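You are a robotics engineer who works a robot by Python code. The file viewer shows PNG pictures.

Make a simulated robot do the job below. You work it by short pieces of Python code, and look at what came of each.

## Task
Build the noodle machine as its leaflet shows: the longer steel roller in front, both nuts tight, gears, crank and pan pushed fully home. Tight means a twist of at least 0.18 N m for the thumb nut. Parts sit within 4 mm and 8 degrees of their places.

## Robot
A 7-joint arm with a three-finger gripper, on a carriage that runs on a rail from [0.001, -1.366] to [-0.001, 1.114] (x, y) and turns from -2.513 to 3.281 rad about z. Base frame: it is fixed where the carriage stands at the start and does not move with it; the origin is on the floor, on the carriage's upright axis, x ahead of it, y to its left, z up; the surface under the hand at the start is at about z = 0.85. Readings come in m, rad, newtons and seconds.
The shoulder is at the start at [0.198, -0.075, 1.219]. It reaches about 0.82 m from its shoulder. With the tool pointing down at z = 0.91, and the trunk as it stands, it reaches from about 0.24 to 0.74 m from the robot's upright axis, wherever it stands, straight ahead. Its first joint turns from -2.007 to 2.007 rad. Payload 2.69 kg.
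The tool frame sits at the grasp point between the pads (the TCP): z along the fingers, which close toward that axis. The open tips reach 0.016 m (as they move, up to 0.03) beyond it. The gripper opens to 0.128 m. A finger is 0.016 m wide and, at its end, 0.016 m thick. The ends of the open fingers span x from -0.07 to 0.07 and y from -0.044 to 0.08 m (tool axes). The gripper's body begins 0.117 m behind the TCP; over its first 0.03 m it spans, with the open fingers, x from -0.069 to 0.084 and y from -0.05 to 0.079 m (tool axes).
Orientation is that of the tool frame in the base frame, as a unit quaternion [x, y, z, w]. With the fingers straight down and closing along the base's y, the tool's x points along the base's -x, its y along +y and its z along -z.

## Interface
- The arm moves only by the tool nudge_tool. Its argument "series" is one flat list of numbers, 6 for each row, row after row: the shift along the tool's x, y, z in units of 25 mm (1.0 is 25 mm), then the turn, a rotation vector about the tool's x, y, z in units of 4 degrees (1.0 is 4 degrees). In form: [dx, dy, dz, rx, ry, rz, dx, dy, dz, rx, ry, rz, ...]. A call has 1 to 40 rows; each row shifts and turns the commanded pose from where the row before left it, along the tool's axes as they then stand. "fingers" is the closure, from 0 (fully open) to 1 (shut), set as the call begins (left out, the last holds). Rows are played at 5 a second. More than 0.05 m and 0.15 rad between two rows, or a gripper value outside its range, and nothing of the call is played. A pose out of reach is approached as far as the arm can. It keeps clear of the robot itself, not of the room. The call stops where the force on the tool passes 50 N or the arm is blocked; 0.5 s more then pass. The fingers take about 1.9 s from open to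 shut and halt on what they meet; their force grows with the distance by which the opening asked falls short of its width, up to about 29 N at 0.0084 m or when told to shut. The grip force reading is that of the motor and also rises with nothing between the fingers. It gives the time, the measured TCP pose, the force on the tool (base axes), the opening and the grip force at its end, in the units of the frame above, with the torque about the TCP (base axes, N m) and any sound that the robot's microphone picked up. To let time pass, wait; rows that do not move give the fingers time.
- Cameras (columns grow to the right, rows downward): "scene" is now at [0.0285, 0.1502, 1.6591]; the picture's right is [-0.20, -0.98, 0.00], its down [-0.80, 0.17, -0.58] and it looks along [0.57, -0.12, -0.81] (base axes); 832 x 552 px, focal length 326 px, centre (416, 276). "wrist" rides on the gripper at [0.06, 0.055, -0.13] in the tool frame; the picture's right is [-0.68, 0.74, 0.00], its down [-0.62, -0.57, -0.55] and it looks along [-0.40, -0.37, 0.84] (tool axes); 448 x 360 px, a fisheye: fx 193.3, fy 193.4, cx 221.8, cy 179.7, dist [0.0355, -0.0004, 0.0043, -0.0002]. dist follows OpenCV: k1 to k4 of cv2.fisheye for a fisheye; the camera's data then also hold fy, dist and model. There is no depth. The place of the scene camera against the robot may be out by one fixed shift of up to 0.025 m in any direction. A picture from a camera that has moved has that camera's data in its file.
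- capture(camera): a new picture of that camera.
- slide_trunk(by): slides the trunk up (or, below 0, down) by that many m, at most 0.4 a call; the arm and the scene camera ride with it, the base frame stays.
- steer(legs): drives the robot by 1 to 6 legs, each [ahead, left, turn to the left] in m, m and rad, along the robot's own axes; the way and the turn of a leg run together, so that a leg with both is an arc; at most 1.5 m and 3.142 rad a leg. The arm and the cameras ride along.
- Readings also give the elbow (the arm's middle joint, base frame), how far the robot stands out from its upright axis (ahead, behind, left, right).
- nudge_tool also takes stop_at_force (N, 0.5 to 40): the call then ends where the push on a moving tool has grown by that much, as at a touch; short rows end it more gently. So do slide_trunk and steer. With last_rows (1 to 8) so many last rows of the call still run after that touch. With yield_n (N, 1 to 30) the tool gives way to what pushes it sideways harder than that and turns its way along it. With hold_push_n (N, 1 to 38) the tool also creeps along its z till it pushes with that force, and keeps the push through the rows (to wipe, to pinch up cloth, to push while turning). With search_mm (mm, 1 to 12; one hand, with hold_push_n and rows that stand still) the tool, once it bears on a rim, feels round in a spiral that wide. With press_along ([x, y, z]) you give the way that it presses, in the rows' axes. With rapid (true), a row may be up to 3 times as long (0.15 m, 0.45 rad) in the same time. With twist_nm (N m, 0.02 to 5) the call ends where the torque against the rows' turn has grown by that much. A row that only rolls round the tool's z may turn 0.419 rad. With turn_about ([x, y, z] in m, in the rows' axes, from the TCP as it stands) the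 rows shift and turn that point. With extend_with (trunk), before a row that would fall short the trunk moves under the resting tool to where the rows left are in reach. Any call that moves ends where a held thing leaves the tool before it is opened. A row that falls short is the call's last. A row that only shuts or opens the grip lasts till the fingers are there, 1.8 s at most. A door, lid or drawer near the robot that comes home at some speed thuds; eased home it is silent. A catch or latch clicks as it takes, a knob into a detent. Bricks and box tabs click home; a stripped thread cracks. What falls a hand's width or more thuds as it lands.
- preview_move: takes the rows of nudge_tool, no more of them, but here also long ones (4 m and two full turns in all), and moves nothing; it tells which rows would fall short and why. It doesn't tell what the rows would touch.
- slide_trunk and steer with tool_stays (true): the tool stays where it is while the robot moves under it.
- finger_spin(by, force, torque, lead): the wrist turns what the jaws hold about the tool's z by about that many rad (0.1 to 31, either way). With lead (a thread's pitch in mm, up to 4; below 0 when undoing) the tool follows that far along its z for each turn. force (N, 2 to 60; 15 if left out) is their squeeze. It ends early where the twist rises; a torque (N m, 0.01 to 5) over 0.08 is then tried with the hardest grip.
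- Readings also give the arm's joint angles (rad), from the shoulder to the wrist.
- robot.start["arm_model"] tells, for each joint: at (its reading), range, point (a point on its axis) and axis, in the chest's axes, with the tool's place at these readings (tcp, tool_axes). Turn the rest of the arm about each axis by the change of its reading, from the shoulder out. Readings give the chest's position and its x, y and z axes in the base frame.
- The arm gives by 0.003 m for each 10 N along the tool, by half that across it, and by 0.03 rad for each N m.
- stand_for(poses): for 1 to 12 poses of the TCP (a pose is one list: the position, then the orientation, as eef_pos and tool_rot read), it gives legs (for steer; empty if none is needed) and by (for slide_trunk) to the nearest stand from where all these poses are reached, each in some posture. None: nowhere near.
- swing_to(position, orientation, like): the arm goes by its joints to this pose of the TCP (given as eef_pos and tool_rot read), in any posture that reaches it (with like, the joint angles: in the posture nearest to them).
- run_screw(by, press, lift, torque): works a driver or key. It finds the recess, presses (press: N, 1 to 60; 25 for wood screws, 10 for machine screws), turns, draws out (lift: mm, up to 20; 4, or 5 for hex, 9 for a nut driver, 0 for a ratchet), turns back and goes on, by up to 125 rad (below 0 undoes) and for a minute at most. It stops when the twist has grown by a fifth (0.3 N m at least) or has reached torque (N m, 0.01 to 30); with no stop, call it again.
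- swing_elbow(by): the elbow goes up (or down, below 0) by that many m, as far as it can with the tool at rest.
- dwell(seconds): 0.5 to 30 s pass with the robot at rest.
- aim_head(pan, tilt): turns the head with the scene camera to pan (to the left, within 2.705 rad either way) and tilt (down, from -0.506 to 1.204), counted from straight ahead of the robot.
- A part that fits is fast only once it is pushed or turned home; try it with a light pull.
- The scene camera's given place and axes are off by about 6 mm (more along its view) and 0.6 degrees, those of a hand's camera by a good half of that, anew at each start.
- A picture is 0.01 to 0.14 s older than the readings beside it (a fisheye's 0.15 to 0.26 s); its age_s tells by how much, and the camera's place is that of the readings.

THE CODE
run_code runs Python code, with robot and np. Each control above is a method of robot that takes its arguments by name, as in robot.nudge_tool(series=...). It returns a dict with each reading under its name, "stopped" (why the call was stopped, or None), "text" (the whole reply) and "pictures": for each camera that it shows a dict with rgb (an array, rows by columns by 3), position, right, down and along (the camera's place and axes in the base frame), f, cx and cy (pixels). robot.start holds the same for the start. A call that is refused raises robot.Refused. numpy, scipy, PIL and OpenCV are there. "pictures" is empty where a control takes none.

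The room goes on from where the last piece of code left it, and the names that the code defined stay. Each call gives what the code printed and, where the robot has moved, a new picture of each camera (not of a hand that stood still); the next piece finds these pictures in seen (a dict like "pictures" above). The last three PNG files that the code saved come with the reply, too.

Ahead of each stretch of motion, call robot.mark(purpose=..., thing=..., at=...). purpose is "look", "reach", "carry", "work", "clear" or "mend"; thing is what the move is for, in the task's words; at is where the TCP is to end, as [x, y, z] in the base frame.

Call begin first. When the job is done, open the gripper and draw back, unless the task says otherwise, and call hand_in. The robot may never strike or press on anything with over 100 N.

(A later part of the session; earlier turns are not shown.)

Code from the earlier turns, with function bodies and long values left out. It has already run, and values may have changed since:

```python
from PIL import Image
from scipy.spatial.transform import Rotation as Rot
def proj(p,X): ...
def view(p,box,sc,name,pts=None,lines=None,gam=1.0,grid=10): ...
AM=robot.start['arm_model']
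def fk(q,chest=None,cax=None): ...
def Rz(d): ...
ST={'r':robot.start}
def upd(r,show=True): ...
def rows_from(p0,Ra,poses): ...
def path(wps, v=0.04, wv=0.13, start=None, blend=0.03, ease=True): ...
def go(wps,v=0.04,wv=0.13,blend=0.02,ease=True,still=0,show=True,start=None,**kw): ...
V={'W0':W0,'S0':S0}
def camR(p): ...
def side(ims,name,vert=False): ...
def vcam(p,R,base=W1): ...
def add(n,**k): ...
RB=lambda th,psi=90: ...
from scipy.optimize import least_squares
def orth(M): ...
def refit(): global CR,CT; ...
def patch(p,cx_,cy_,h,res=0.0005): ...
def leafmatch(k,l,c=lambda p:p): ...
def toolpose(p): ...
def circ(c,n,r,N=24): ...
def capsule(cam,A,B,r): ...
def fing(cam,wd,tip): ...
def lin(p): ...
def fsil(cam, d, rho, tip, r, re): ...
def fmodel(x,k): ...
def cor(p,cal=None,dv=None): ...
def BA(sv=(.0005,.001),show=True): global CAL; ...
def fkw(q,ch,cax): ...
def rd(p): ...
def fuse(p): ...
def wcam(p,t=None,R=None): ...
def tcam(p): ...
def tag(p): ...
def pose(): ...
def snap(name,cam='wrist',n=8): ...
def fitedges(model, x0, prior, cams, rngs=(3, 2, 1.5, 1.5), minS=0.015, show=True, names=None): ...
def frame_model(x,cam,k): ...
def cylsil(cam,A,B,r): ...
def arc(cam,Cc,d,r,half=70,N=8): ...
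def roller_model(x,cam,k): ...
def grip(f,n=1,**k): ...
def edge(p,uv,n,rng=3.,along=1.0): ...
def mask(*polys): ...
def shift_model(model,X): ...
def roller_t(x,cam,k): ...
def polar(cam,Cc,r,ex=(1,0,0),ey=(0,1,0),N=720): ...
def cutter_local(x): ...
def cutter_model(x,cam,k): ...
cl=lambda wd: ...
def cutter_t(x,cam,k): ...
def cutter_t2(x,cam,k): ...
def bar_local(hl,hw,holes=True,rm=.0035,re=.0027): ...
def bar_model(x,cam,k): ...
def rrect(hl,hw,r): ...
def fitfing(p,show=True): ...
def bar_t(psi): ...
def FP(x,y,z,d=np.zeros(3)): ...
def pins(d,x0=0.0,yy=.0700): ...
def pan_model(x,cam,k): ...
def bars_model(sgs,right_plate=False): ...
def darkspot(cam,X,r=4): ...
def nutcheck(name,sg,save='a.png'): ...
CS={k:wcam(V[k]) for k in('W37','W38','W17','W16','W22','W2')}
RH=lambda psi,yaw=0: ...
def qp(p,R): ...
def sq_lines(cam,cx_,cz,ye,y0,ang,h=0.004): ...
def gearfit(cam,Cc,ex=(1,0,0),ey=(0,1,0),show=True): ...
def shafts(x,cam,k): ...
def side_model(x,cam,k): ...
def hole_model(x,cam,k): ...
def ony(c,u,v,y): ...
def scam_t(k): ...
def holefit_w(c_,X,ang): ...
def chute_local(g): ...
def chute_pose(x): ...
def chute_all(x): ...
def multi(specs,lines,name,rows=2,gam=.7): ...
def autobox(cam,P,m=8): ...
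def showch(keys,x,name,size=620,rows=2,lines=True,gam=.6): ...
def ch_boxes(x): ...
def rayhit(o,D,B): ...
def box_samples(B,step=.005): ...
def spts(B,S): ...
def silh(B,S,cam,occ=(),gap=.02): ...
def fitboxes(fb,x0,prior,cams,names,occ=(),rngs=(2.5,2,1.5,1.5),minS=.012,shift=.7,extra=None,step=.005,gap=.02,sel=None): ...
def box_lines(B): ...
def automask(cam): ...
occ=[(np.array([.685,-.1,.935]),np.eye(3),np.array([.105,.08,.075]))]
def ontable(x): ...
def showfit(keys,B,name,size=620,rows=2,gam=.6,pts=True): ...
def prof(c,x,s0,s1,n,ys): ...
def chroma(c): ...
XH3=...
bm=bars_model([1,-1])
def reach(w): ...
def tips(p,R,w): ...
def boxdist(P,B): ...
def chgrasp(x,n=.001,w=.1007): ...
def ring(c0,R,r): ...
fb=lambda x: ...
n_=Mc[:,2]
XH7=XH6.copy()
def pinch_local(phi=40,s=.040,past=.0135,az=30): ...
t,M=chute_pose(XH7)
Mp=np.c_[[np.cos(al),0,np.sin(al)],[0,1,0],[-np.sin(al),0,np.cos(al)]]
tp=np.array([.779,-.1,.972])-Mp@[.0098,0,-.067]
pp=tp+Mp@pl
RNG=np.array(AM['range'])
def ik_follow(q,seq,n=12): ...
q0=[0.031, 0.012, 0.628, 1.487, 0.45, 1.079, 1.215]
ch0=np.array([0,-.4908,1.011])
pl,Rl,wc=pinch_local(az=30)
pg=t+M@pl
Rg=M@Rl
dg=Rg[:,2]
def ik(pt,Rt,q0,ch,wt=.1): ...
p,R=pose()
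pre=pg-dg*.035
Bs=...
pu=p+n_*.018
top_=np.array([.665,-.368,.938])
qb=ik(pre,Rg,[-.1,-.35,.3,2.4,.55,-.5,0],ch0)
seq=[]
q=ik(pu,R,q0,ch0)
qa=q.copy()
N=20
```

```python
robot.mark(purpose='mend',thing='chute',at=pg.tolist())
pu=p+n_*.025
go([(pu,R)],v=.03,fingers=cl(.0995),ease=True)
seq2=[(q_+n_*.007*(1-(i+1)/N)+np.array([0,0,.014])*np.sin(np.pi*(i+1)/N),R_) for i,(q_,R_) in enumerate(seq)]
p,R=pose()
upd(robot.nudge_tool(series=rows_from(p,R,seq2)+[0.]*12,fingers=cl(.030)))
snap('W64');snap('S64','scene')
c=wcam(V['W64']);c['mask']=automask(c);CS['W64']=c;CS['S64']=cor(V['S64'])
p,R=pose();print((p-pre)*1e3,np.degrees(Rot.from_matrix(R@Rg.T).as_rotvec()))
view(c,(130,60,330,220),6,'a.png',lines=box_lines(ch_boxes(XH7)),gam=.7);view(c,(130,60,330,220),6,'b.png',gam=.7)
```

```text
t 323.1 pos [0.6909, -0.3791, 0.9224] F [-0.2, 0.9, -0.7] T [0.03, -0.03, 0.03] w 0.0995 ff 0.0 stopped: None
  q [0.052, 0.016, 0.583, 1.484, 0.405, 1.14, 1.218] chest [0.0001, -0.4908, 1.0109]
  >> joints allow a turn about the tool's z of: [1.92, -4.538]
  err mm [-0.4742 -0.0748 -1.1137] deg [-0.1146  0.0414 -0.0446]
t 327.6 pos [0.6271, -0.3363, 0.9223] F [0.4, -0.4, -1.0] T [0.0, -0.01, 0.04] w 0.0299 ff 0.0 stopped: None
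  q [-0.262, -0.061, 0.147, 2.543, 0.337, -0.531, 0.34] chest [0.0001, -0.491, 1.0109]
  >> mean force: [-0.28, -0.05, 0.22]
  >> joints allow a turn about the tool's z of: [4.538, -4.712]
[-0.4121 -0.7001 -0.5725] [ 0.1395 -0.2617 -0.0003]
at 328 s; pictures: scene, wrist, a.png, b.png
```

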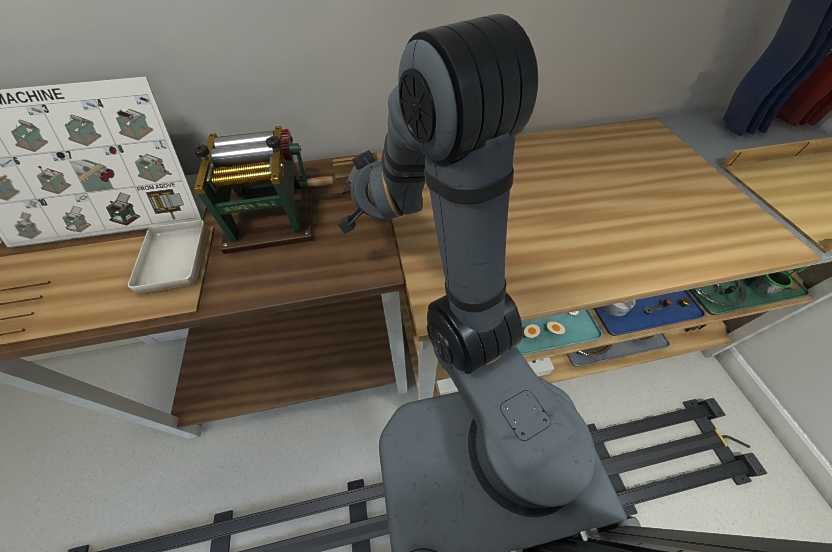

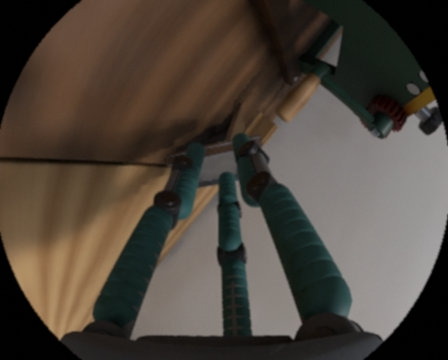

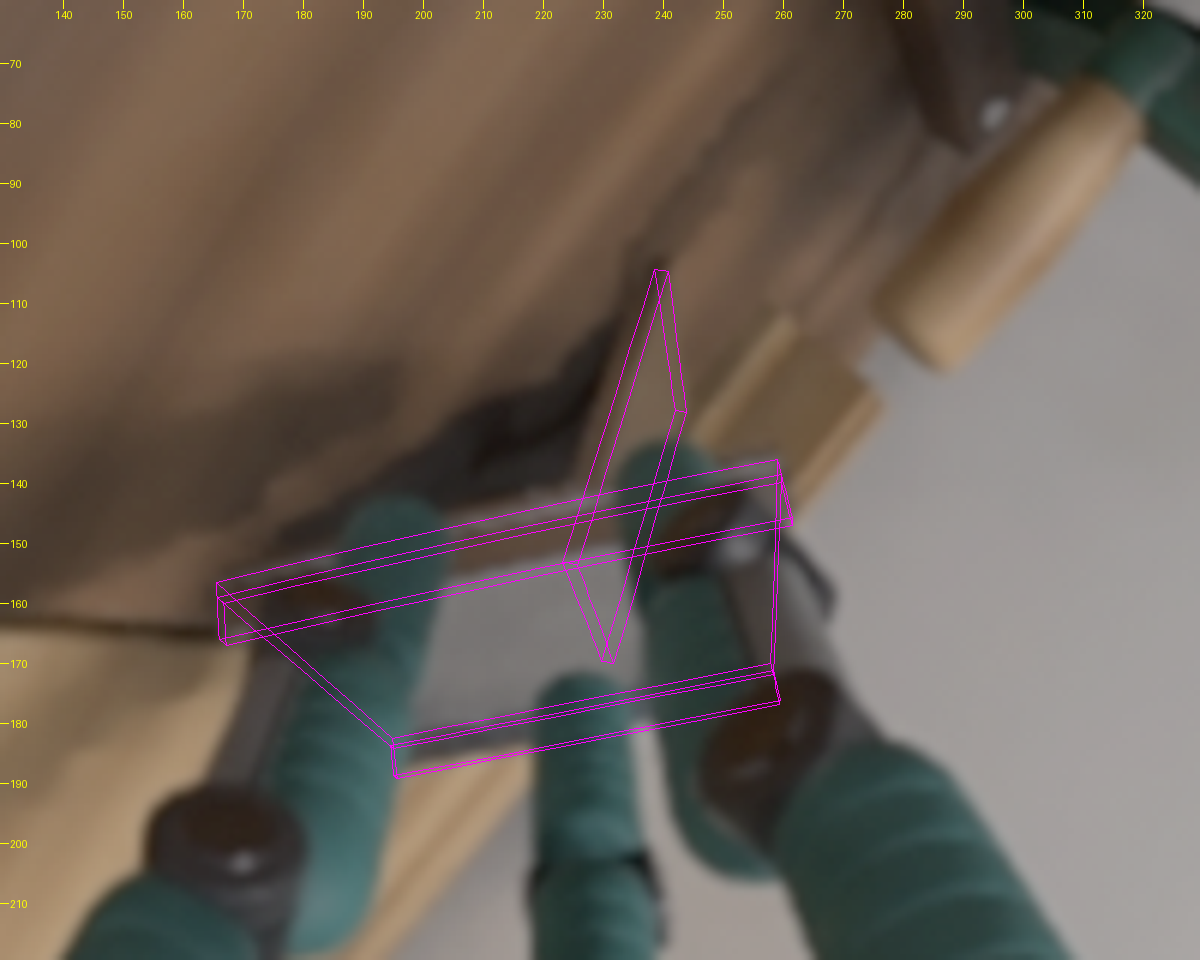

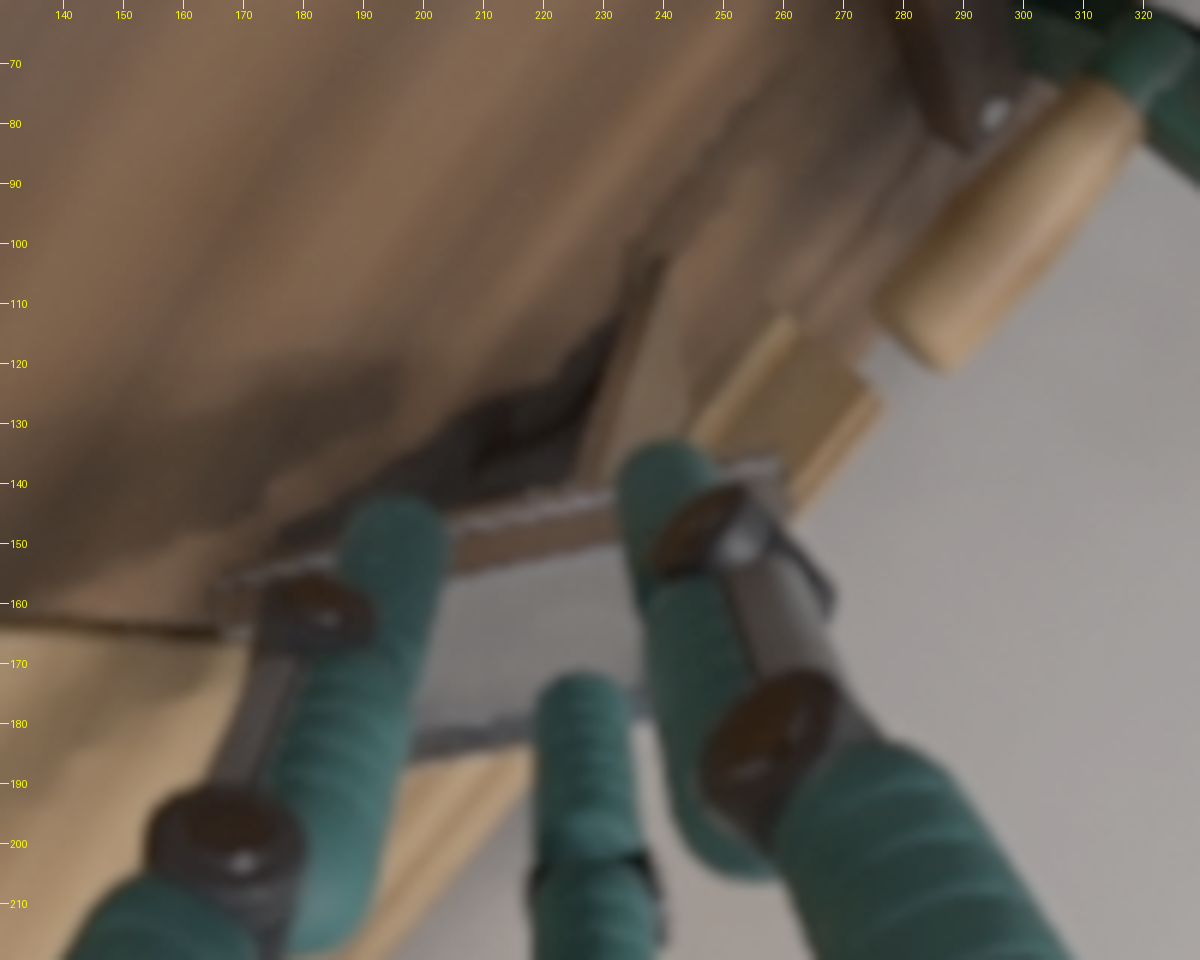

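```python
MP=mask([(183,150),(190,140),(203,140),(206,150),(196,230),(135,230),(150,190),(170,170),(172,153)],[(216,170),(236,170),(245,230),(216,230)],[(230,140),(234,131),(247,131),(252,139),(270,155),(290,230),(238,200)])
c=CS['W64'];c['mask']=MP
def ch_move(X,d):
    t,M=chute_pose(X);c0=np.array([.04,-.0535,.003]);M2=M@Rot.from_rotvec(d[3:6]).as_matrix();t2=t+M@(c0+d[:3])-M2@c0
    X2=np.r_[t2,Rot.from_matrix(M2).as_euler('ZYX'),X[6:]]
    if len(d)>6: X2[[10,11,12]]+=d[6:9]
    return X2
d=fitboxes(lambda d:ch_boxes(ch_move(XH7,d)),np.zeros(9),[.001,.001,.002,.005,.005,.005,.002,.002,.03],{'W64':c},'s y n rs ry rn ts tn al'.split(),shift=.01,minS=.008,step=.003)
XH8=ch_move(XH7,d[:6]);showfit(['W64'],ch_boxes(ch_move(XH7,d)),'b.png',size=900,rows=1)
t,M=chute_pose(XH8);pg=t+M@pl;Rg=M@Rl;dg=Rg[:,2];cg=Rg@[np.cos(np.pi/6),.5,0]
robot.mark(purpose='reach',thing='chute',at=pg.tolist())
go([(pg,Rg)],v=.02,stop_at_force=3,still=2)
snap('W65');c=wcam(V['W65']);c['mask']=MP;CS['W65']=c
d=fitboxes(lambda d:ch_boxes(ch_move(XH8,d)),np.zeros(9),[.001,.001,.002,.005,.005,.005,.002,.002,.03],{'W65':c},'s y n rs ry rn ts tn al'.split(),shift=.01,minS=.008,step=.003)
showfit(['W65'],ch_boxes(ch_move(XH8,d)),'a.png',size=900,rows=1)
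```

```text
s=-1.0(0.5) y=0.3(1.0) n=-1.9(0.5) rs=2.7(3.7) ry=18.5(7.7) rn=-1.1(5.0) ts=1.7(0.8) tn=7.6(1.3) al=135.5(16.8) med 0.4
{'W64': (59, [0.0, -0.0])}
t 329.6 pos [0.6546, -0.3278, 0.8998] F [0.1, 0.0, -0.3] T [0.01, 0.02, -0.05] w 0.0299 ff 0.0 stopped: None
  q [-0.246, -0.077, 0.304, 2.45, 0.325, -0.607, 0.403] chest [-0.0, -0.4909, 1.0109]
  >> mean force: [0.27, -0.21, -0.33]
  >> joints allow a turn about the tool's z of: [4.712, -3.665]
  err mm [ 0.3006  0.3645 -0.4965] deg [-0.2046  0.1122  0.0651]
s=4.8(1.1) y=0.4(1.0) n=0.8(0.4) rs=-2.9(3.6) ry=-8.7(7.5) rn=2.8(6.1) ts=-3.0(1.3) tn=6.9(1.3) al=12.7(11.5) med 0.2
{'W65': (46, [-0.0, 0.0])}
at 330 s; pictures: scene, wrist, b.png, a.png
```

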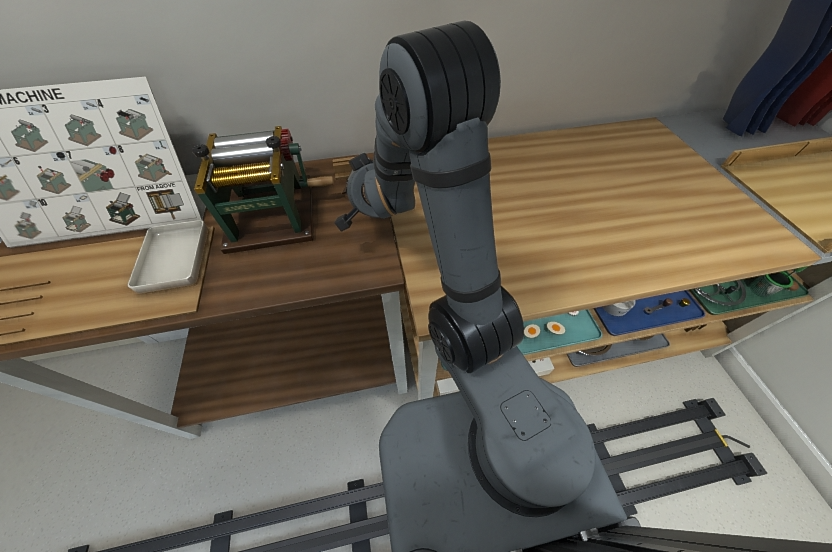

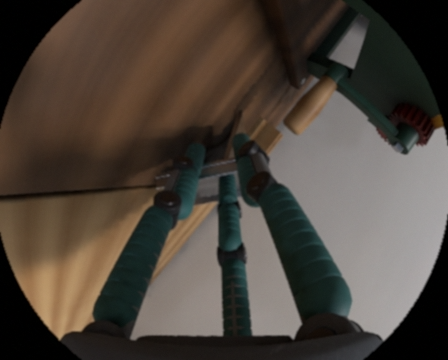

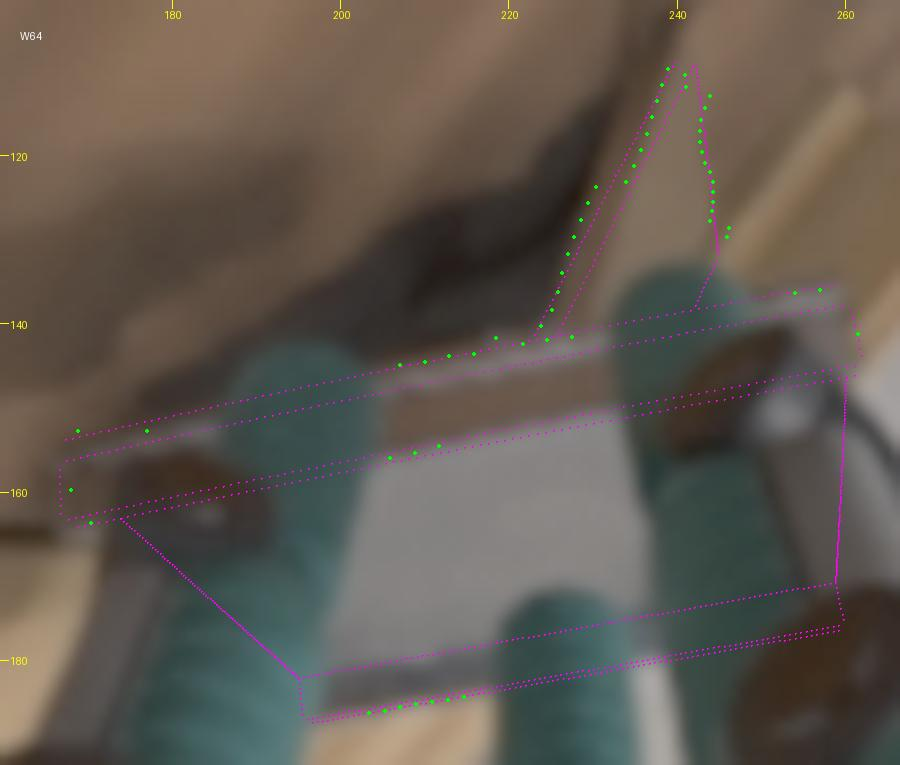

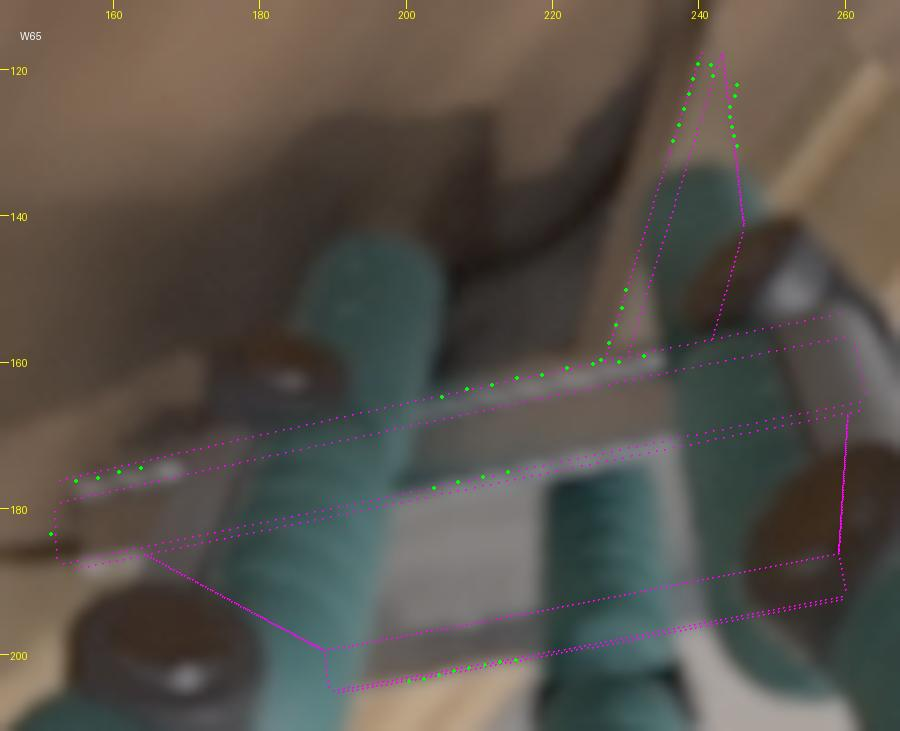

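```python
grip(cl(.0195));grip(cl(.006),2)
snap('W66')
robot.mark(purpose='carry',thing='chute',at=pp.tolist())
p,R=pose()
go([(p+[0,0,.015],Rg)],v=.015,still=3)
snap('W67');snap('S67','scene')
ims=[]
for k in('W65','W66','W67'):
    view(V[k],(140,100,290,215),4.4,'t.jpg',gam=.7);ims.append(Image.open('t.jpg').copy())
side(ims,'a.png')
```

```text
t 330.4 pos [0.6537, -0.3276, 0.9024] F [-1.0, 0.8, 2.1] T [-0.12, -0.12, 0.01] w 0.0225 ff 10.0 stopped: None
  q [-0.25, -0.075, 0.3, 2.459, 0.33, -0.621, 0.408] chest [-0.0003, -0.4908, 1.011]
  >> mean force: [-0.35, -0.1, 1.66]
  >> joints allow a turn about the tool's z of: [4.712, -3.665]
t 331.4 pos [0.6555, -0.328, 0.9021] F [0.6, -0.2, 4.1] T [-0.13, -0.16, 0.04] w 0.0191 ff 28.2 stopped: None
  q [-0.25, -0.075, 0.298, 2.452, 0.326, -0.611, 0.398] chest [-0.0004, -0.4909, 1.011]
  >> mean force: [-0.79, 0.31, 3.2]
  >> joints allow a turn about the tool's z of: [4.712, -3.665]
t 332.6 pos [0.654, -0.3286, 0.9161] F [0.6, 0.8, -1.9] T [0.04, 0.1, 0.0] w 0.0187 ff 28.4 stopped: None
  q [-0.25, -0.07, 0.244, 2.431, 0.319, -0.513, 0.363] chest [0.0002, -0.4908, 1.0109]
  >> mean force: [-0.08, 0.25, -1.39]
  >> joints allow a turn about the tool's z of: [4.712, -4.887]
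  err mm [-0.8785 -0.535  -1.4852] deg [ 0.2576  0.5102 -0.2681]
at 333 s; pictures: scene, wrist, a.png
```

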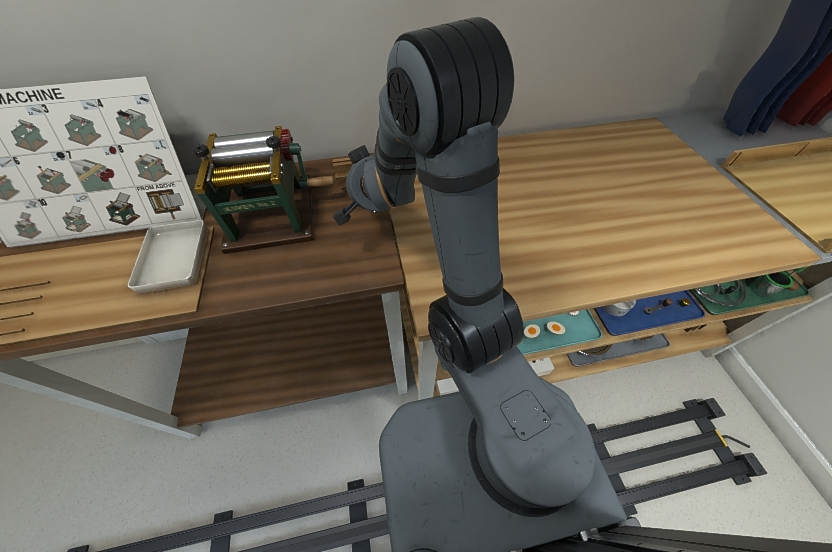

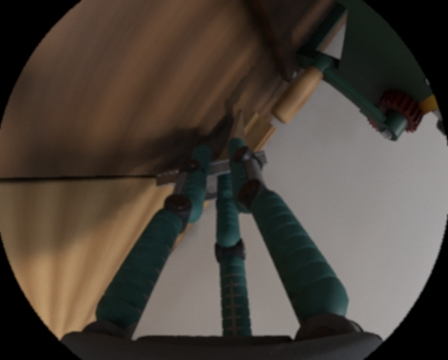

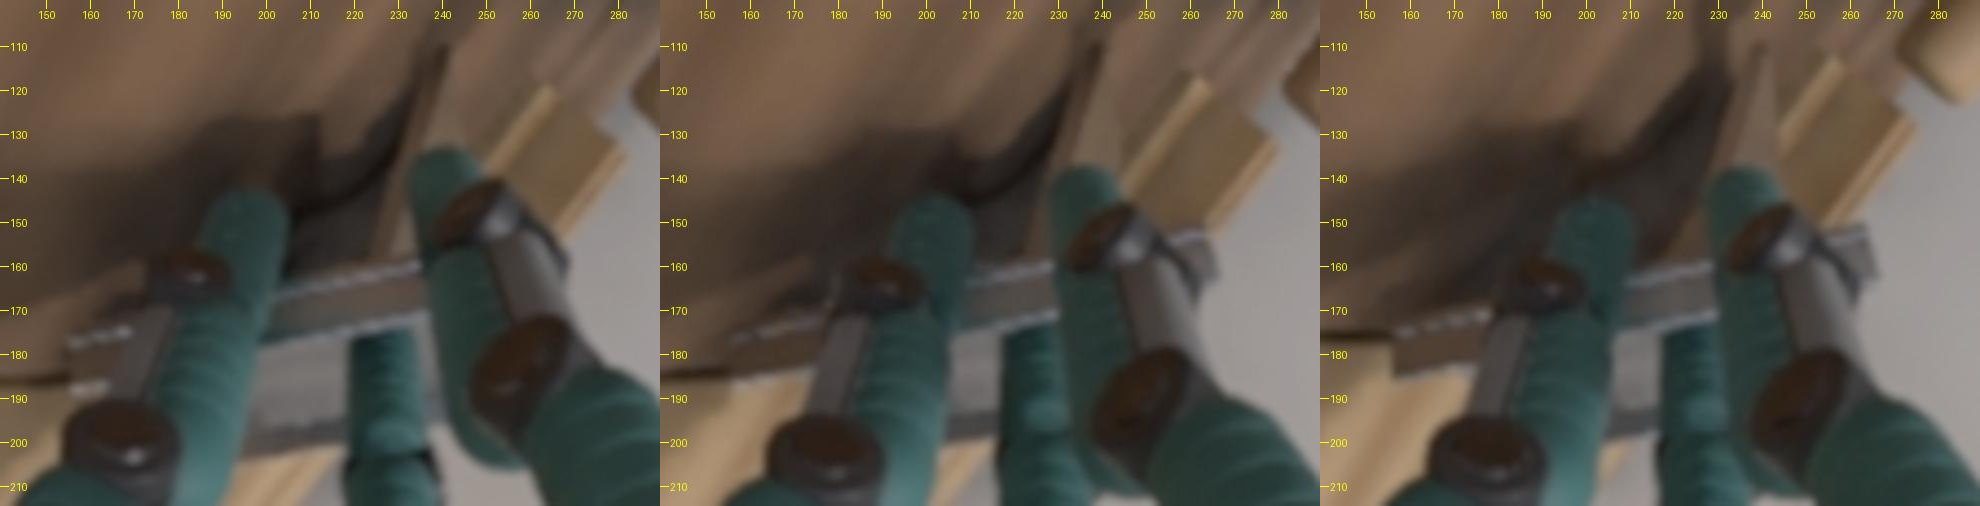

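```python
upd(robot.slide_trunk(by=.22))
snap('W68')
r=upd(robot.steer(legs=[[0,.17,0]]))
snap('W69');snap('S69','scene')
ims=[]
for k in('W67','W68','W69'):
    view(V[k],(140,100,290,215),4.4,'t.jpg',gam=.7);ims.append(Image.open('t.jpg').copy())
side(ims,'a.png')
```

```text
t 335.9 pos [0.6537, -0.3292, 1.1341] F [0.0, 0.4, -1.6] T [0.02, 0.14, 0.03] w 0.0187 ff 28.7 stopped: None
  q [-0.251, -0.065, 0.248, 2.431, 0.316, -0.515, 0.367] chest [0.0005, -0.4911, 1.2304]
t 338.0 pos [0.6563, -0.1628, 1.135] F [-0.6, -0.1, -2.2] T [0.06, 0.11, -0.02] w 0.0187 ff 29.2 stopped: None
  q [-0.251, -0.065, 0.246, 2.431, 0.314, -0.513, 0.367] chest [0.0004, -0.3234, 1.2315]
at 338 s; pictures: scene, wrist, a.png
```

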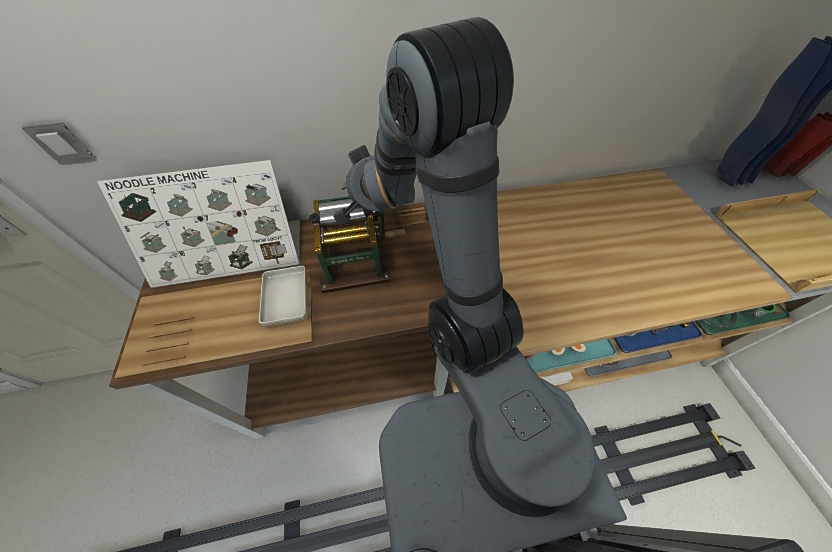

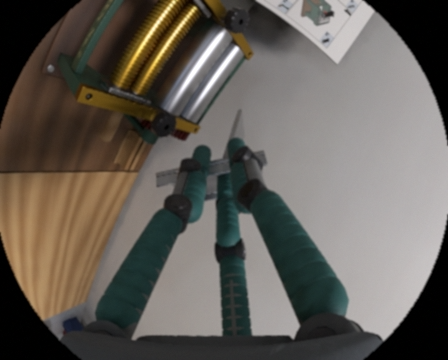

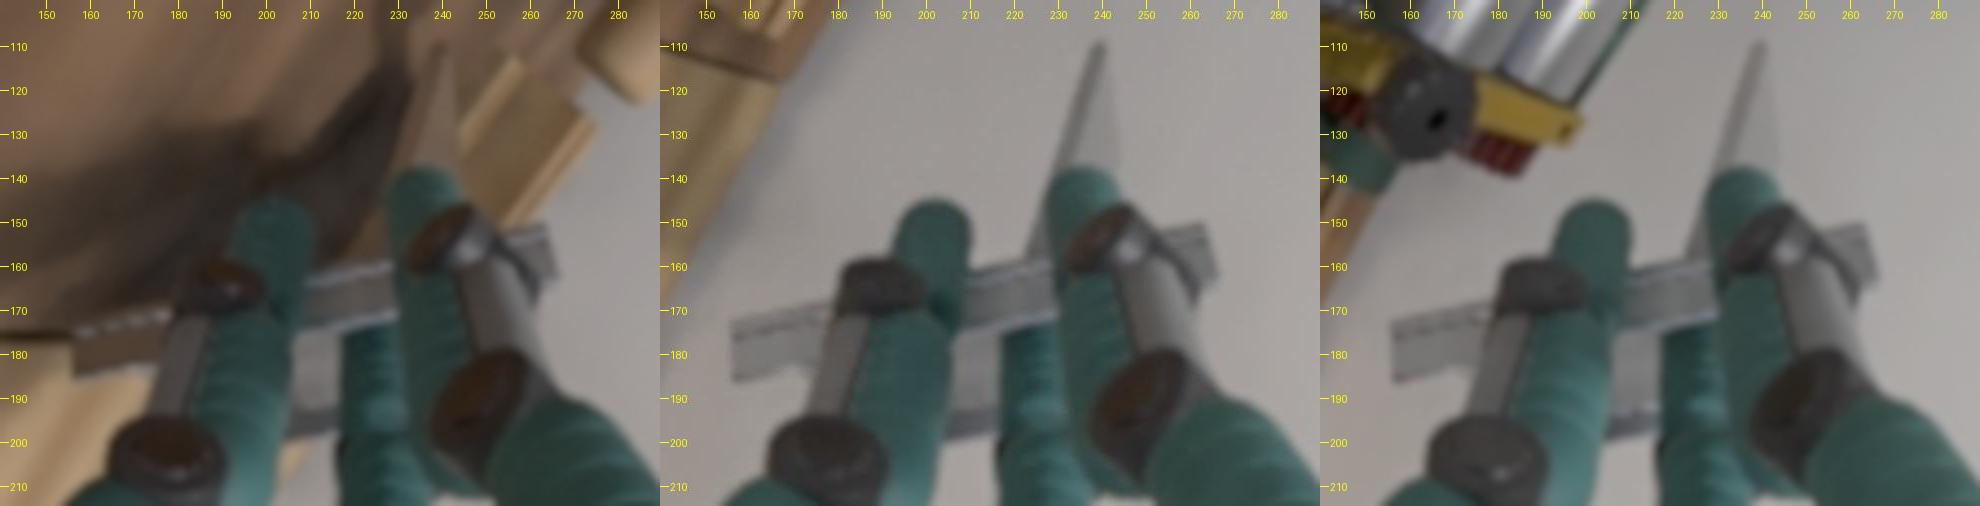

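```python
MP2=mask([(190,150),(196,142),(208,142),(213,152),(209,200),(205,230),(150,230),(162,195),(176,178),(178,157)],[(214,171),(232,168),(236,230),(214,230)],[(226,142),(231,135),(243,135),(250,145),(265,166),(285,230),(229,200),(227,165)])
XT=np.r_[-Rl.T@pl,Rot.from_matrix(Rl.T).as_euler('ZYX'),XH3[6:]];XT[6]=.102;XT[8]=.009
ct={}
for k in('W68','W69','W67'):
    c=tcam(V[k]);c['mask']=MP2;ct['T'+k]=c;CS['T'+k]=c
def chm2(X,d):
    Y=ch_move(X,d[:9]);Y[8]+=d[9];return Y
d=fitboxes(lambda d:ch_boxes(chm2(XT,d)),np.zeros(10),[.002,.001,.002,.03,.03,.01,.001,.001,.02,.001],{k:ct[k] for k in('TW68','TW69')},'s y n rs ry rn ts tn al lh'.split(),shift=.01,minS=.003,step=.003,rngs=(2.5,2,1.2,1.2))
XT2=chm2(XT,d);showfit(['TW68','TW67'],ch_boxes(XT2),'a.png',size=950,rows=1,gam=1);print(np.degrees(XT2[12]))
```

```text
s=1.0(0.3) y=1.6(0.8) n=-2.0(0.4) rs=-22.6(4.2) ry=-5.4(4.2) rn=-7.2(7.3) ts=1.4(0.6) tn=8.8(1.1) al=-4.8(14.7) lh=0.9(0.3) med 0.1
{'TW68': (47, [0.0, -0.0]), 'TW69': (47, [-0.0, 0.0])}
25.04615276240795
at 338 s; pictures: a.png
```

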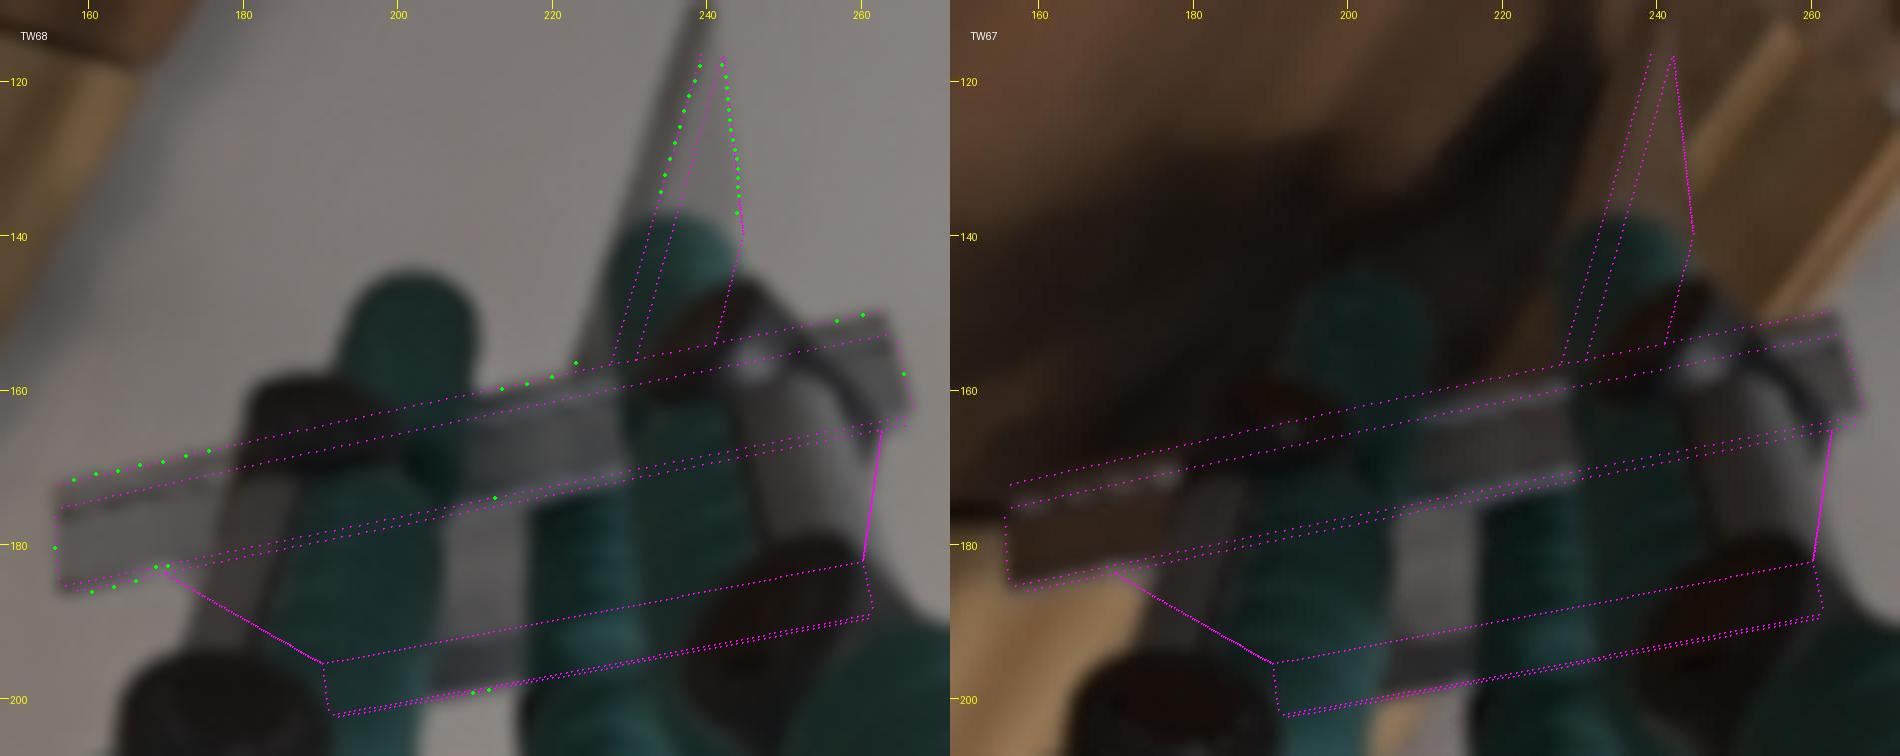

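```python
def tabpt(X,y,u=0.,f=0.):
    t,M=chute_pose(X);a=X[12];return t+M@(np.array([X[10],y,X[11]])+u*np.array([np.sin(a),0,np.cos(a)])+f*np.array([np.cos(a),0,-np.sin(a)]))
cT=ct['TW68']
def ex(d):
    X=chm2(XT,d);a,b=proj(cT,tabpt(X,-.03,.05,.0015)),proj(cT,tabpt(X,-.03,.06,.0015));n=np.array([(b-a)[1],-(b-a)[0]]);n/=np.linalg.norm(n)
    return np.r_[(proj(cT,tabpt(X,-.03))-[239.5,108.8])/.15,(np.array([222.9,156])-a)@n/.3]
pr_=np.array([.002,.001,.002,.03,.03,.015,.0015,.0015,.05,.001])
d0=np.array([.001,.0016,-.002,-.0226,-.005,-.007,0,0,.04,.001])
d=fitboxes(lambda d:ch_boxes(chm2(XT,d)),d0,pr_,{k:ct[k] for k in('TW68','TW69')},'s y n rs ry rn ts tn al lh'.split(),shift=.01,minS=.003,step=.002,rngs=(1.5,1.5,1.2,1.2),extra=ex)
XT2=chm2(XT,d);showfit(['TW68','TW67'],ch_boxes(XT2),'a.png',size=950,rows=1,gam=1);print(np.degrees(XT2[12]),XT2[6:])
```

```text
s=1.3(0.2) y=1.0(0.4) n=-1.6(0.2) rs=-26.6(3.3) ry=3.9(2.9) rn=11.5(3.9) ts=2.0(0.4) tn=-0.7(0.4) al=8.6(5.1) lh=1.2(0.2) med 0.1
{'TW68': (88, [-0.0, 0.0]), 'TW69': (88, [-0.0, -0.0])}
25.816526699751424 [ 0.102   0.055   0.0102  0.003   0.0118 -0.0677  0.4506  0.0299  0.003
  0.003 ]
at 338 s; pictures: a.png
```

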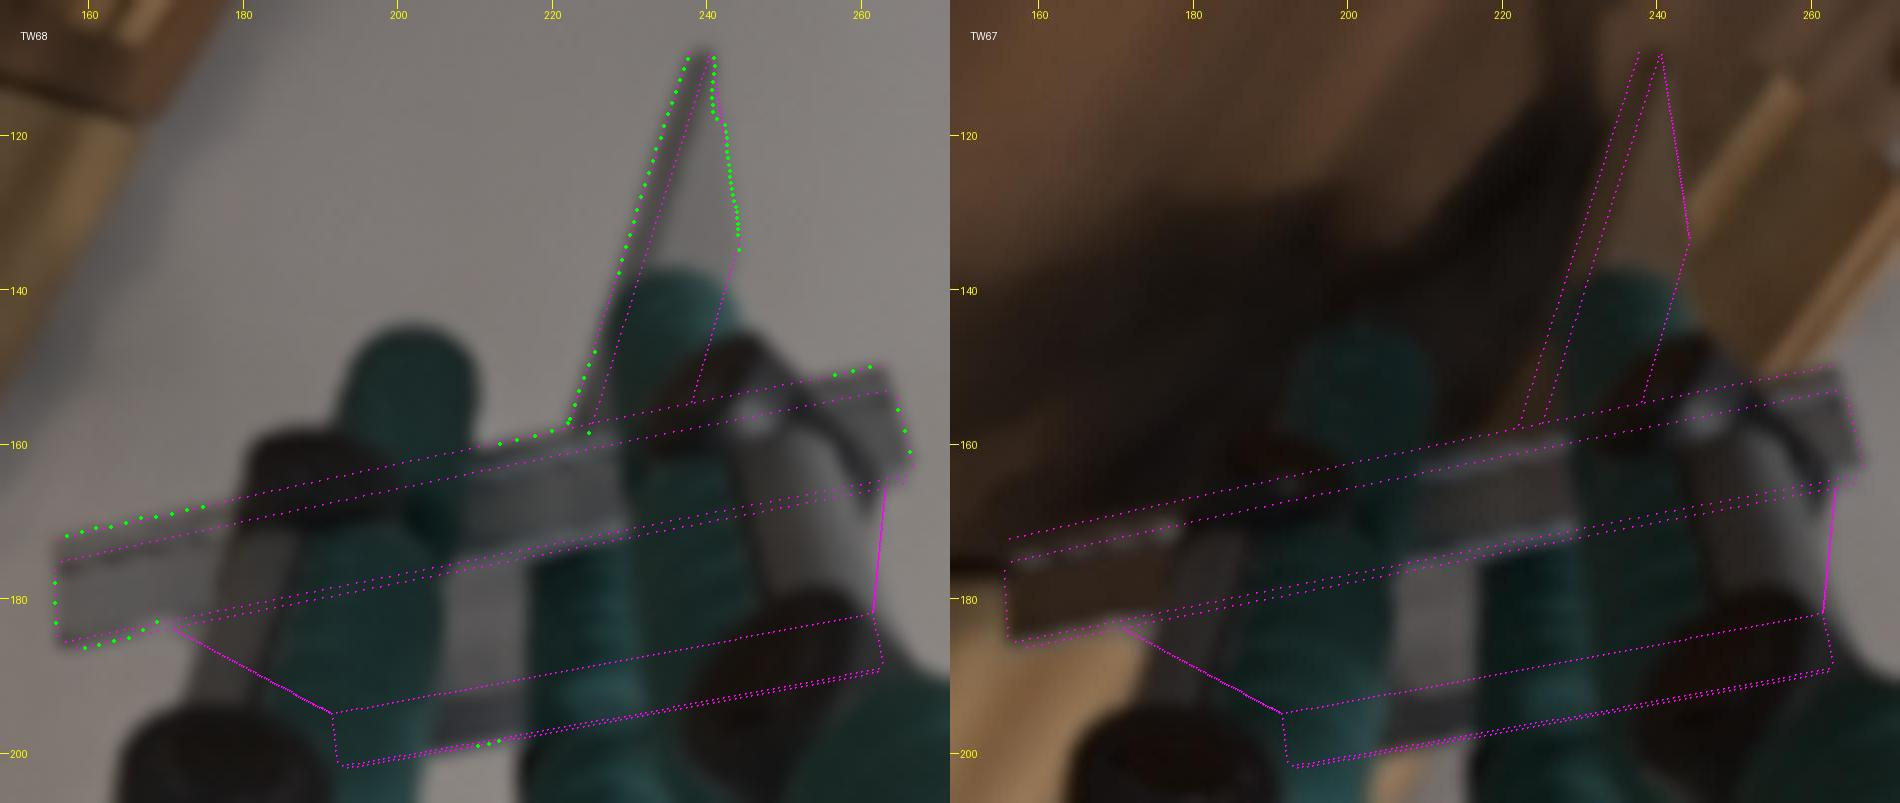

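```python
def place_pose(X,target,yaw=.2):
    A=ch_boxes(X)[3][1];R=Rz(yaw)@A.T;return np.array(target)-R@tabpt(X,0),R
ph,Rp=place_pose(XT2,(.780,-.100,1.022));print(ph,Rp[:,2])
p,R=pose();rv=Rot.from_matrix(Rp@R.T).as_rotvec();print(np.degrees(np.linalg.norm(rv)))
wps=[((.715,-.175,1.150),Rot.from_rotvec(rv*.75).as_matrix()@R),(ph+[-.002,0,.035],Rp),(ph,Rp)]
p0,Ra,ps=path(wps,.02,.11,start=None,blend=.015,ease=True)
Bt=ch_boxes(XT2);PT,_=spts(Bt,box_samples(Bt,.004))
mach=[(np.array([.685,-.1,.93]),np.eye(3),np.array([.105,.08,.07])),(np.array([.678,-.1,1.0]),np.eye(3),np.array([.089,.092,.022])),(np.array([.677,-.03,1.03]),np.eye(3),np.array([.014,.014,.014])),(np.array([.677,-.17,1.03]),np.eye(3),np.array([.014,.014,.014]))]
for q_,R_ in ps:
    P=PT@R_.T+q_;print(q_.round(3),'xmax',P[:,0].max().round(3),'ymax',P[:,1].max().round(3),'zmin',P[:,2].min().round(3),'d',boxdist(P,mach).min().round(3),'cam',(q_+R_@[.063,.059,-.14]).round(3))
print(robot.preview_move(series=rows_from(p0,Ra,ps+[(ph-[0,0,.055],Rp)]))['text'])
```

```text
[ 0.7684 -0.1694  1.1078] [ 0.3332  0.664  -0.6694]
123.48372132962295
[ 0.656 -0.163  1.135] xmax 0.786 ymax -0.111 zmin 1.083 d 0.046 cam [ 0.506 -0.12   1.188]
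[ 0.659 -0.163  1.136] xmax 0.789 ymax -0.11 zmin 1.084 d 0.049 cam [ 0.506 -0.128  1.184]
[ 0.663 -0.164  1.137] xmax 0.792 ymax -0.108 zmin 1.084 d 0.053 cam [ 0.505 -0.14   1.178]
[ 0.667 -0.165  1.138] xmax 0.794 ymax -0.106 zmin 1.084 d 0.057 cam [ 0.506 -0.152  1.172]
[ 0.671 -0.166  1.139] xmax 0.8 ymax -0.105 zmin 1.084 d 0.061 cam [ 0.509 -0.165  1.167]
[ 0.675 -0.167  1.14 ] xmax 0.808 ymax -0.1 zmin 1.084 d 0.062 cam [ 0.512 -0.179  1.162]
[ 0.679 -0.167  1.141] xmax 0.815 ymax -0.095 zmin 1.084 d 0.062 cam [ 0.517 -0.193  1.158]
[ 0.683 -0.168  1.142] xmax 0.821 ymax -0.09 zmin 1.083 d 0.061 cam [ 0.523 -0.207  1.155]
[ 0.687 -0.169  1.143] xmax 0.826 ymax -0.085 zmin 1.083 d 0.061 cam [ 0.531 -0.22   1.153]
[ 0.691 -0.17   1.144] xmax 0.83 ymax -0.079 zmin 1.082 d 0.06 cam [ 0.539 -0.234  1.151]
[ 0.695 -0.171  1.145] xmax 0.832 ymax -0.071 zmin 1.081 d 0.059 cam [ 0.549 -0.247  1.15 ]
[ 0.699 -0.172  1.146] xmax 0.834 ymax -0.064 zmin 1.08 d 0.058 cam [ 0.56 -0.26  1.15]
[ 0.703 -0.172  1.147] xmax 0.834 ymax -0.058 zmin 1.078 d 0.056 cam [ 0.572 -0.272  1.151]
[ 0.706 -0.173  1.148] xmax 0.832 ymax -0.053 zmin 1.077 d 0.055 cam [ 0.585 -0.284  1.153]
[ 0.71  -0.174  1.149] xmax 0.83 ymax -0.05 zmin 1.076 d 0.054 cam [ 0.599 -0.294  1.156]
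[ 0.715 -0.175  1.149] xmax 0.828 ymax -0.047 zmin 1.074 d 0.052 cam [ 0.614 -0.304  1.159]
[ 0.724 -0.174  1.149] xmax 0.829 ymax -0.044 zmin 1.071 d 0.049 cam [ 0.633 -0.311  1.162]
[ 0.734 -0.173  1.147] xmax 0.83 ymax -0.042 zmin 1.068 d 0.046 cam [ 0.655 -0.316  1.164]
[ 0.744 -0.172  1.146] xmax 0.831 ymax -0.042 zmin 1.064 d 0.042 cam [ 0.677 -0.321  1.168]
[ 0.754 -0.171  1.144] xmax 0.831 ymax -0.043 zmin 1.061 d 0.039 cam [ 0.699 -0.323  1.172]
[ 0.763 -0.17   1.141] xmax 0.83 ymax -0.045 zmin 1.055 d 0.034 cam [ 0.721 -0.325  1.174]
[ 0.767 -0.169  1.127] xmax 0.832 ymax -0.045 zmin 1.041 d 0.022 cam [ 0.727 -0.325  1.162]
[ 0.768 -0.169  1.114] xmax 0.833 ymax -0.045 zmin 1.028 d 0.013 cam [ 0.728 -0.325  1.149]
[ 0.768 -0.169  1.108] xmax 0.833 ymax -0.045 zmin 1.022 d 0.011 cam [ 0.728 -0.325  1.142]
every row is in reach
at 338 s; pictures: scene, wrist
```

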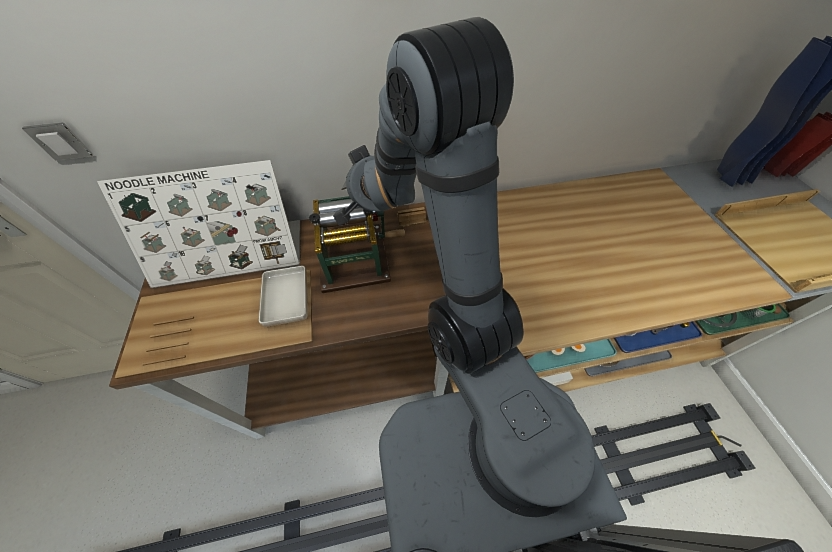

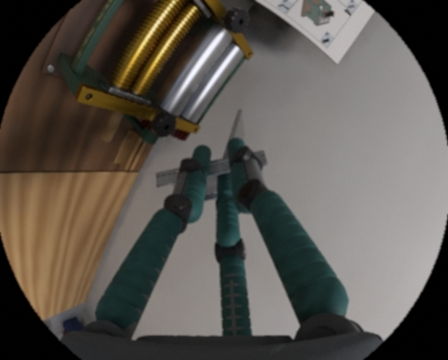

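```python
go(wps,v=.02,wv=.11,blend=.015,still=2)
snap('W70');snap('S70','scene')
c=wcam(V['W70']);c['mask']=MP2;CS['W70']=c;CS['S70']=cor(V['S70'])
def toW(B,p,R): return [(p+R@c_,R@A,h) for c_,A,h in B]
def slot_lines(d=np.zeros(3),xs=.1032,zs=-.0078): return [np.array([FP(xs+a*.0022,b*.031,zs,d) for a,b in[(1,1),(1,-1),(-1,-1),(-1,1),(1,1)]])]
p,R=pose();L=box_lines(toW(ch_boxes(XT2),p,R))+slot_lines()+bm(np.zeros(3),c,'')
view(c,(170,10,370,170),5,'a.jpg',lines=L,gam=.7);view(c,(170,10,370,170),5,'b.jpg',gam=.7);side([Image.open('a.jpg'),Image.open('b.jpg')],'a.png')
view(CS['S70'],(295,125,405,260),7,'a.jpg',lines=L,gam=.7);view(CS['S70'],(295,125,405,260),7,'b.jpg',gam=.7);side([Image.open('a.jpg'),Image.open('b.jpg')],'b.png')
```

```text
t 343.7 pos [0.7693, -0.17, 1.1078] F [-0.8, -0.3, -2.0] T [-0.11, 0.03, -0.02] w 0.0187 ff 28.8 stopped: None
  q [0.213, -0.213, 0.88, 1.243, -1.829, -1.026, 0.51] chest [0.0003, -0.3238, 1.2317]
  >> mean force: [-0.04, 0.08, -1.64]
  >> joints allow a turn about the tool's z of: [2.443, -4.363]
  err mm [ 0.5397 -0.6115  0.1005] deg [-0.1138 -0.374   0.0313]
at 344 s; pictures: scene, wrist, a.png, b.png
```

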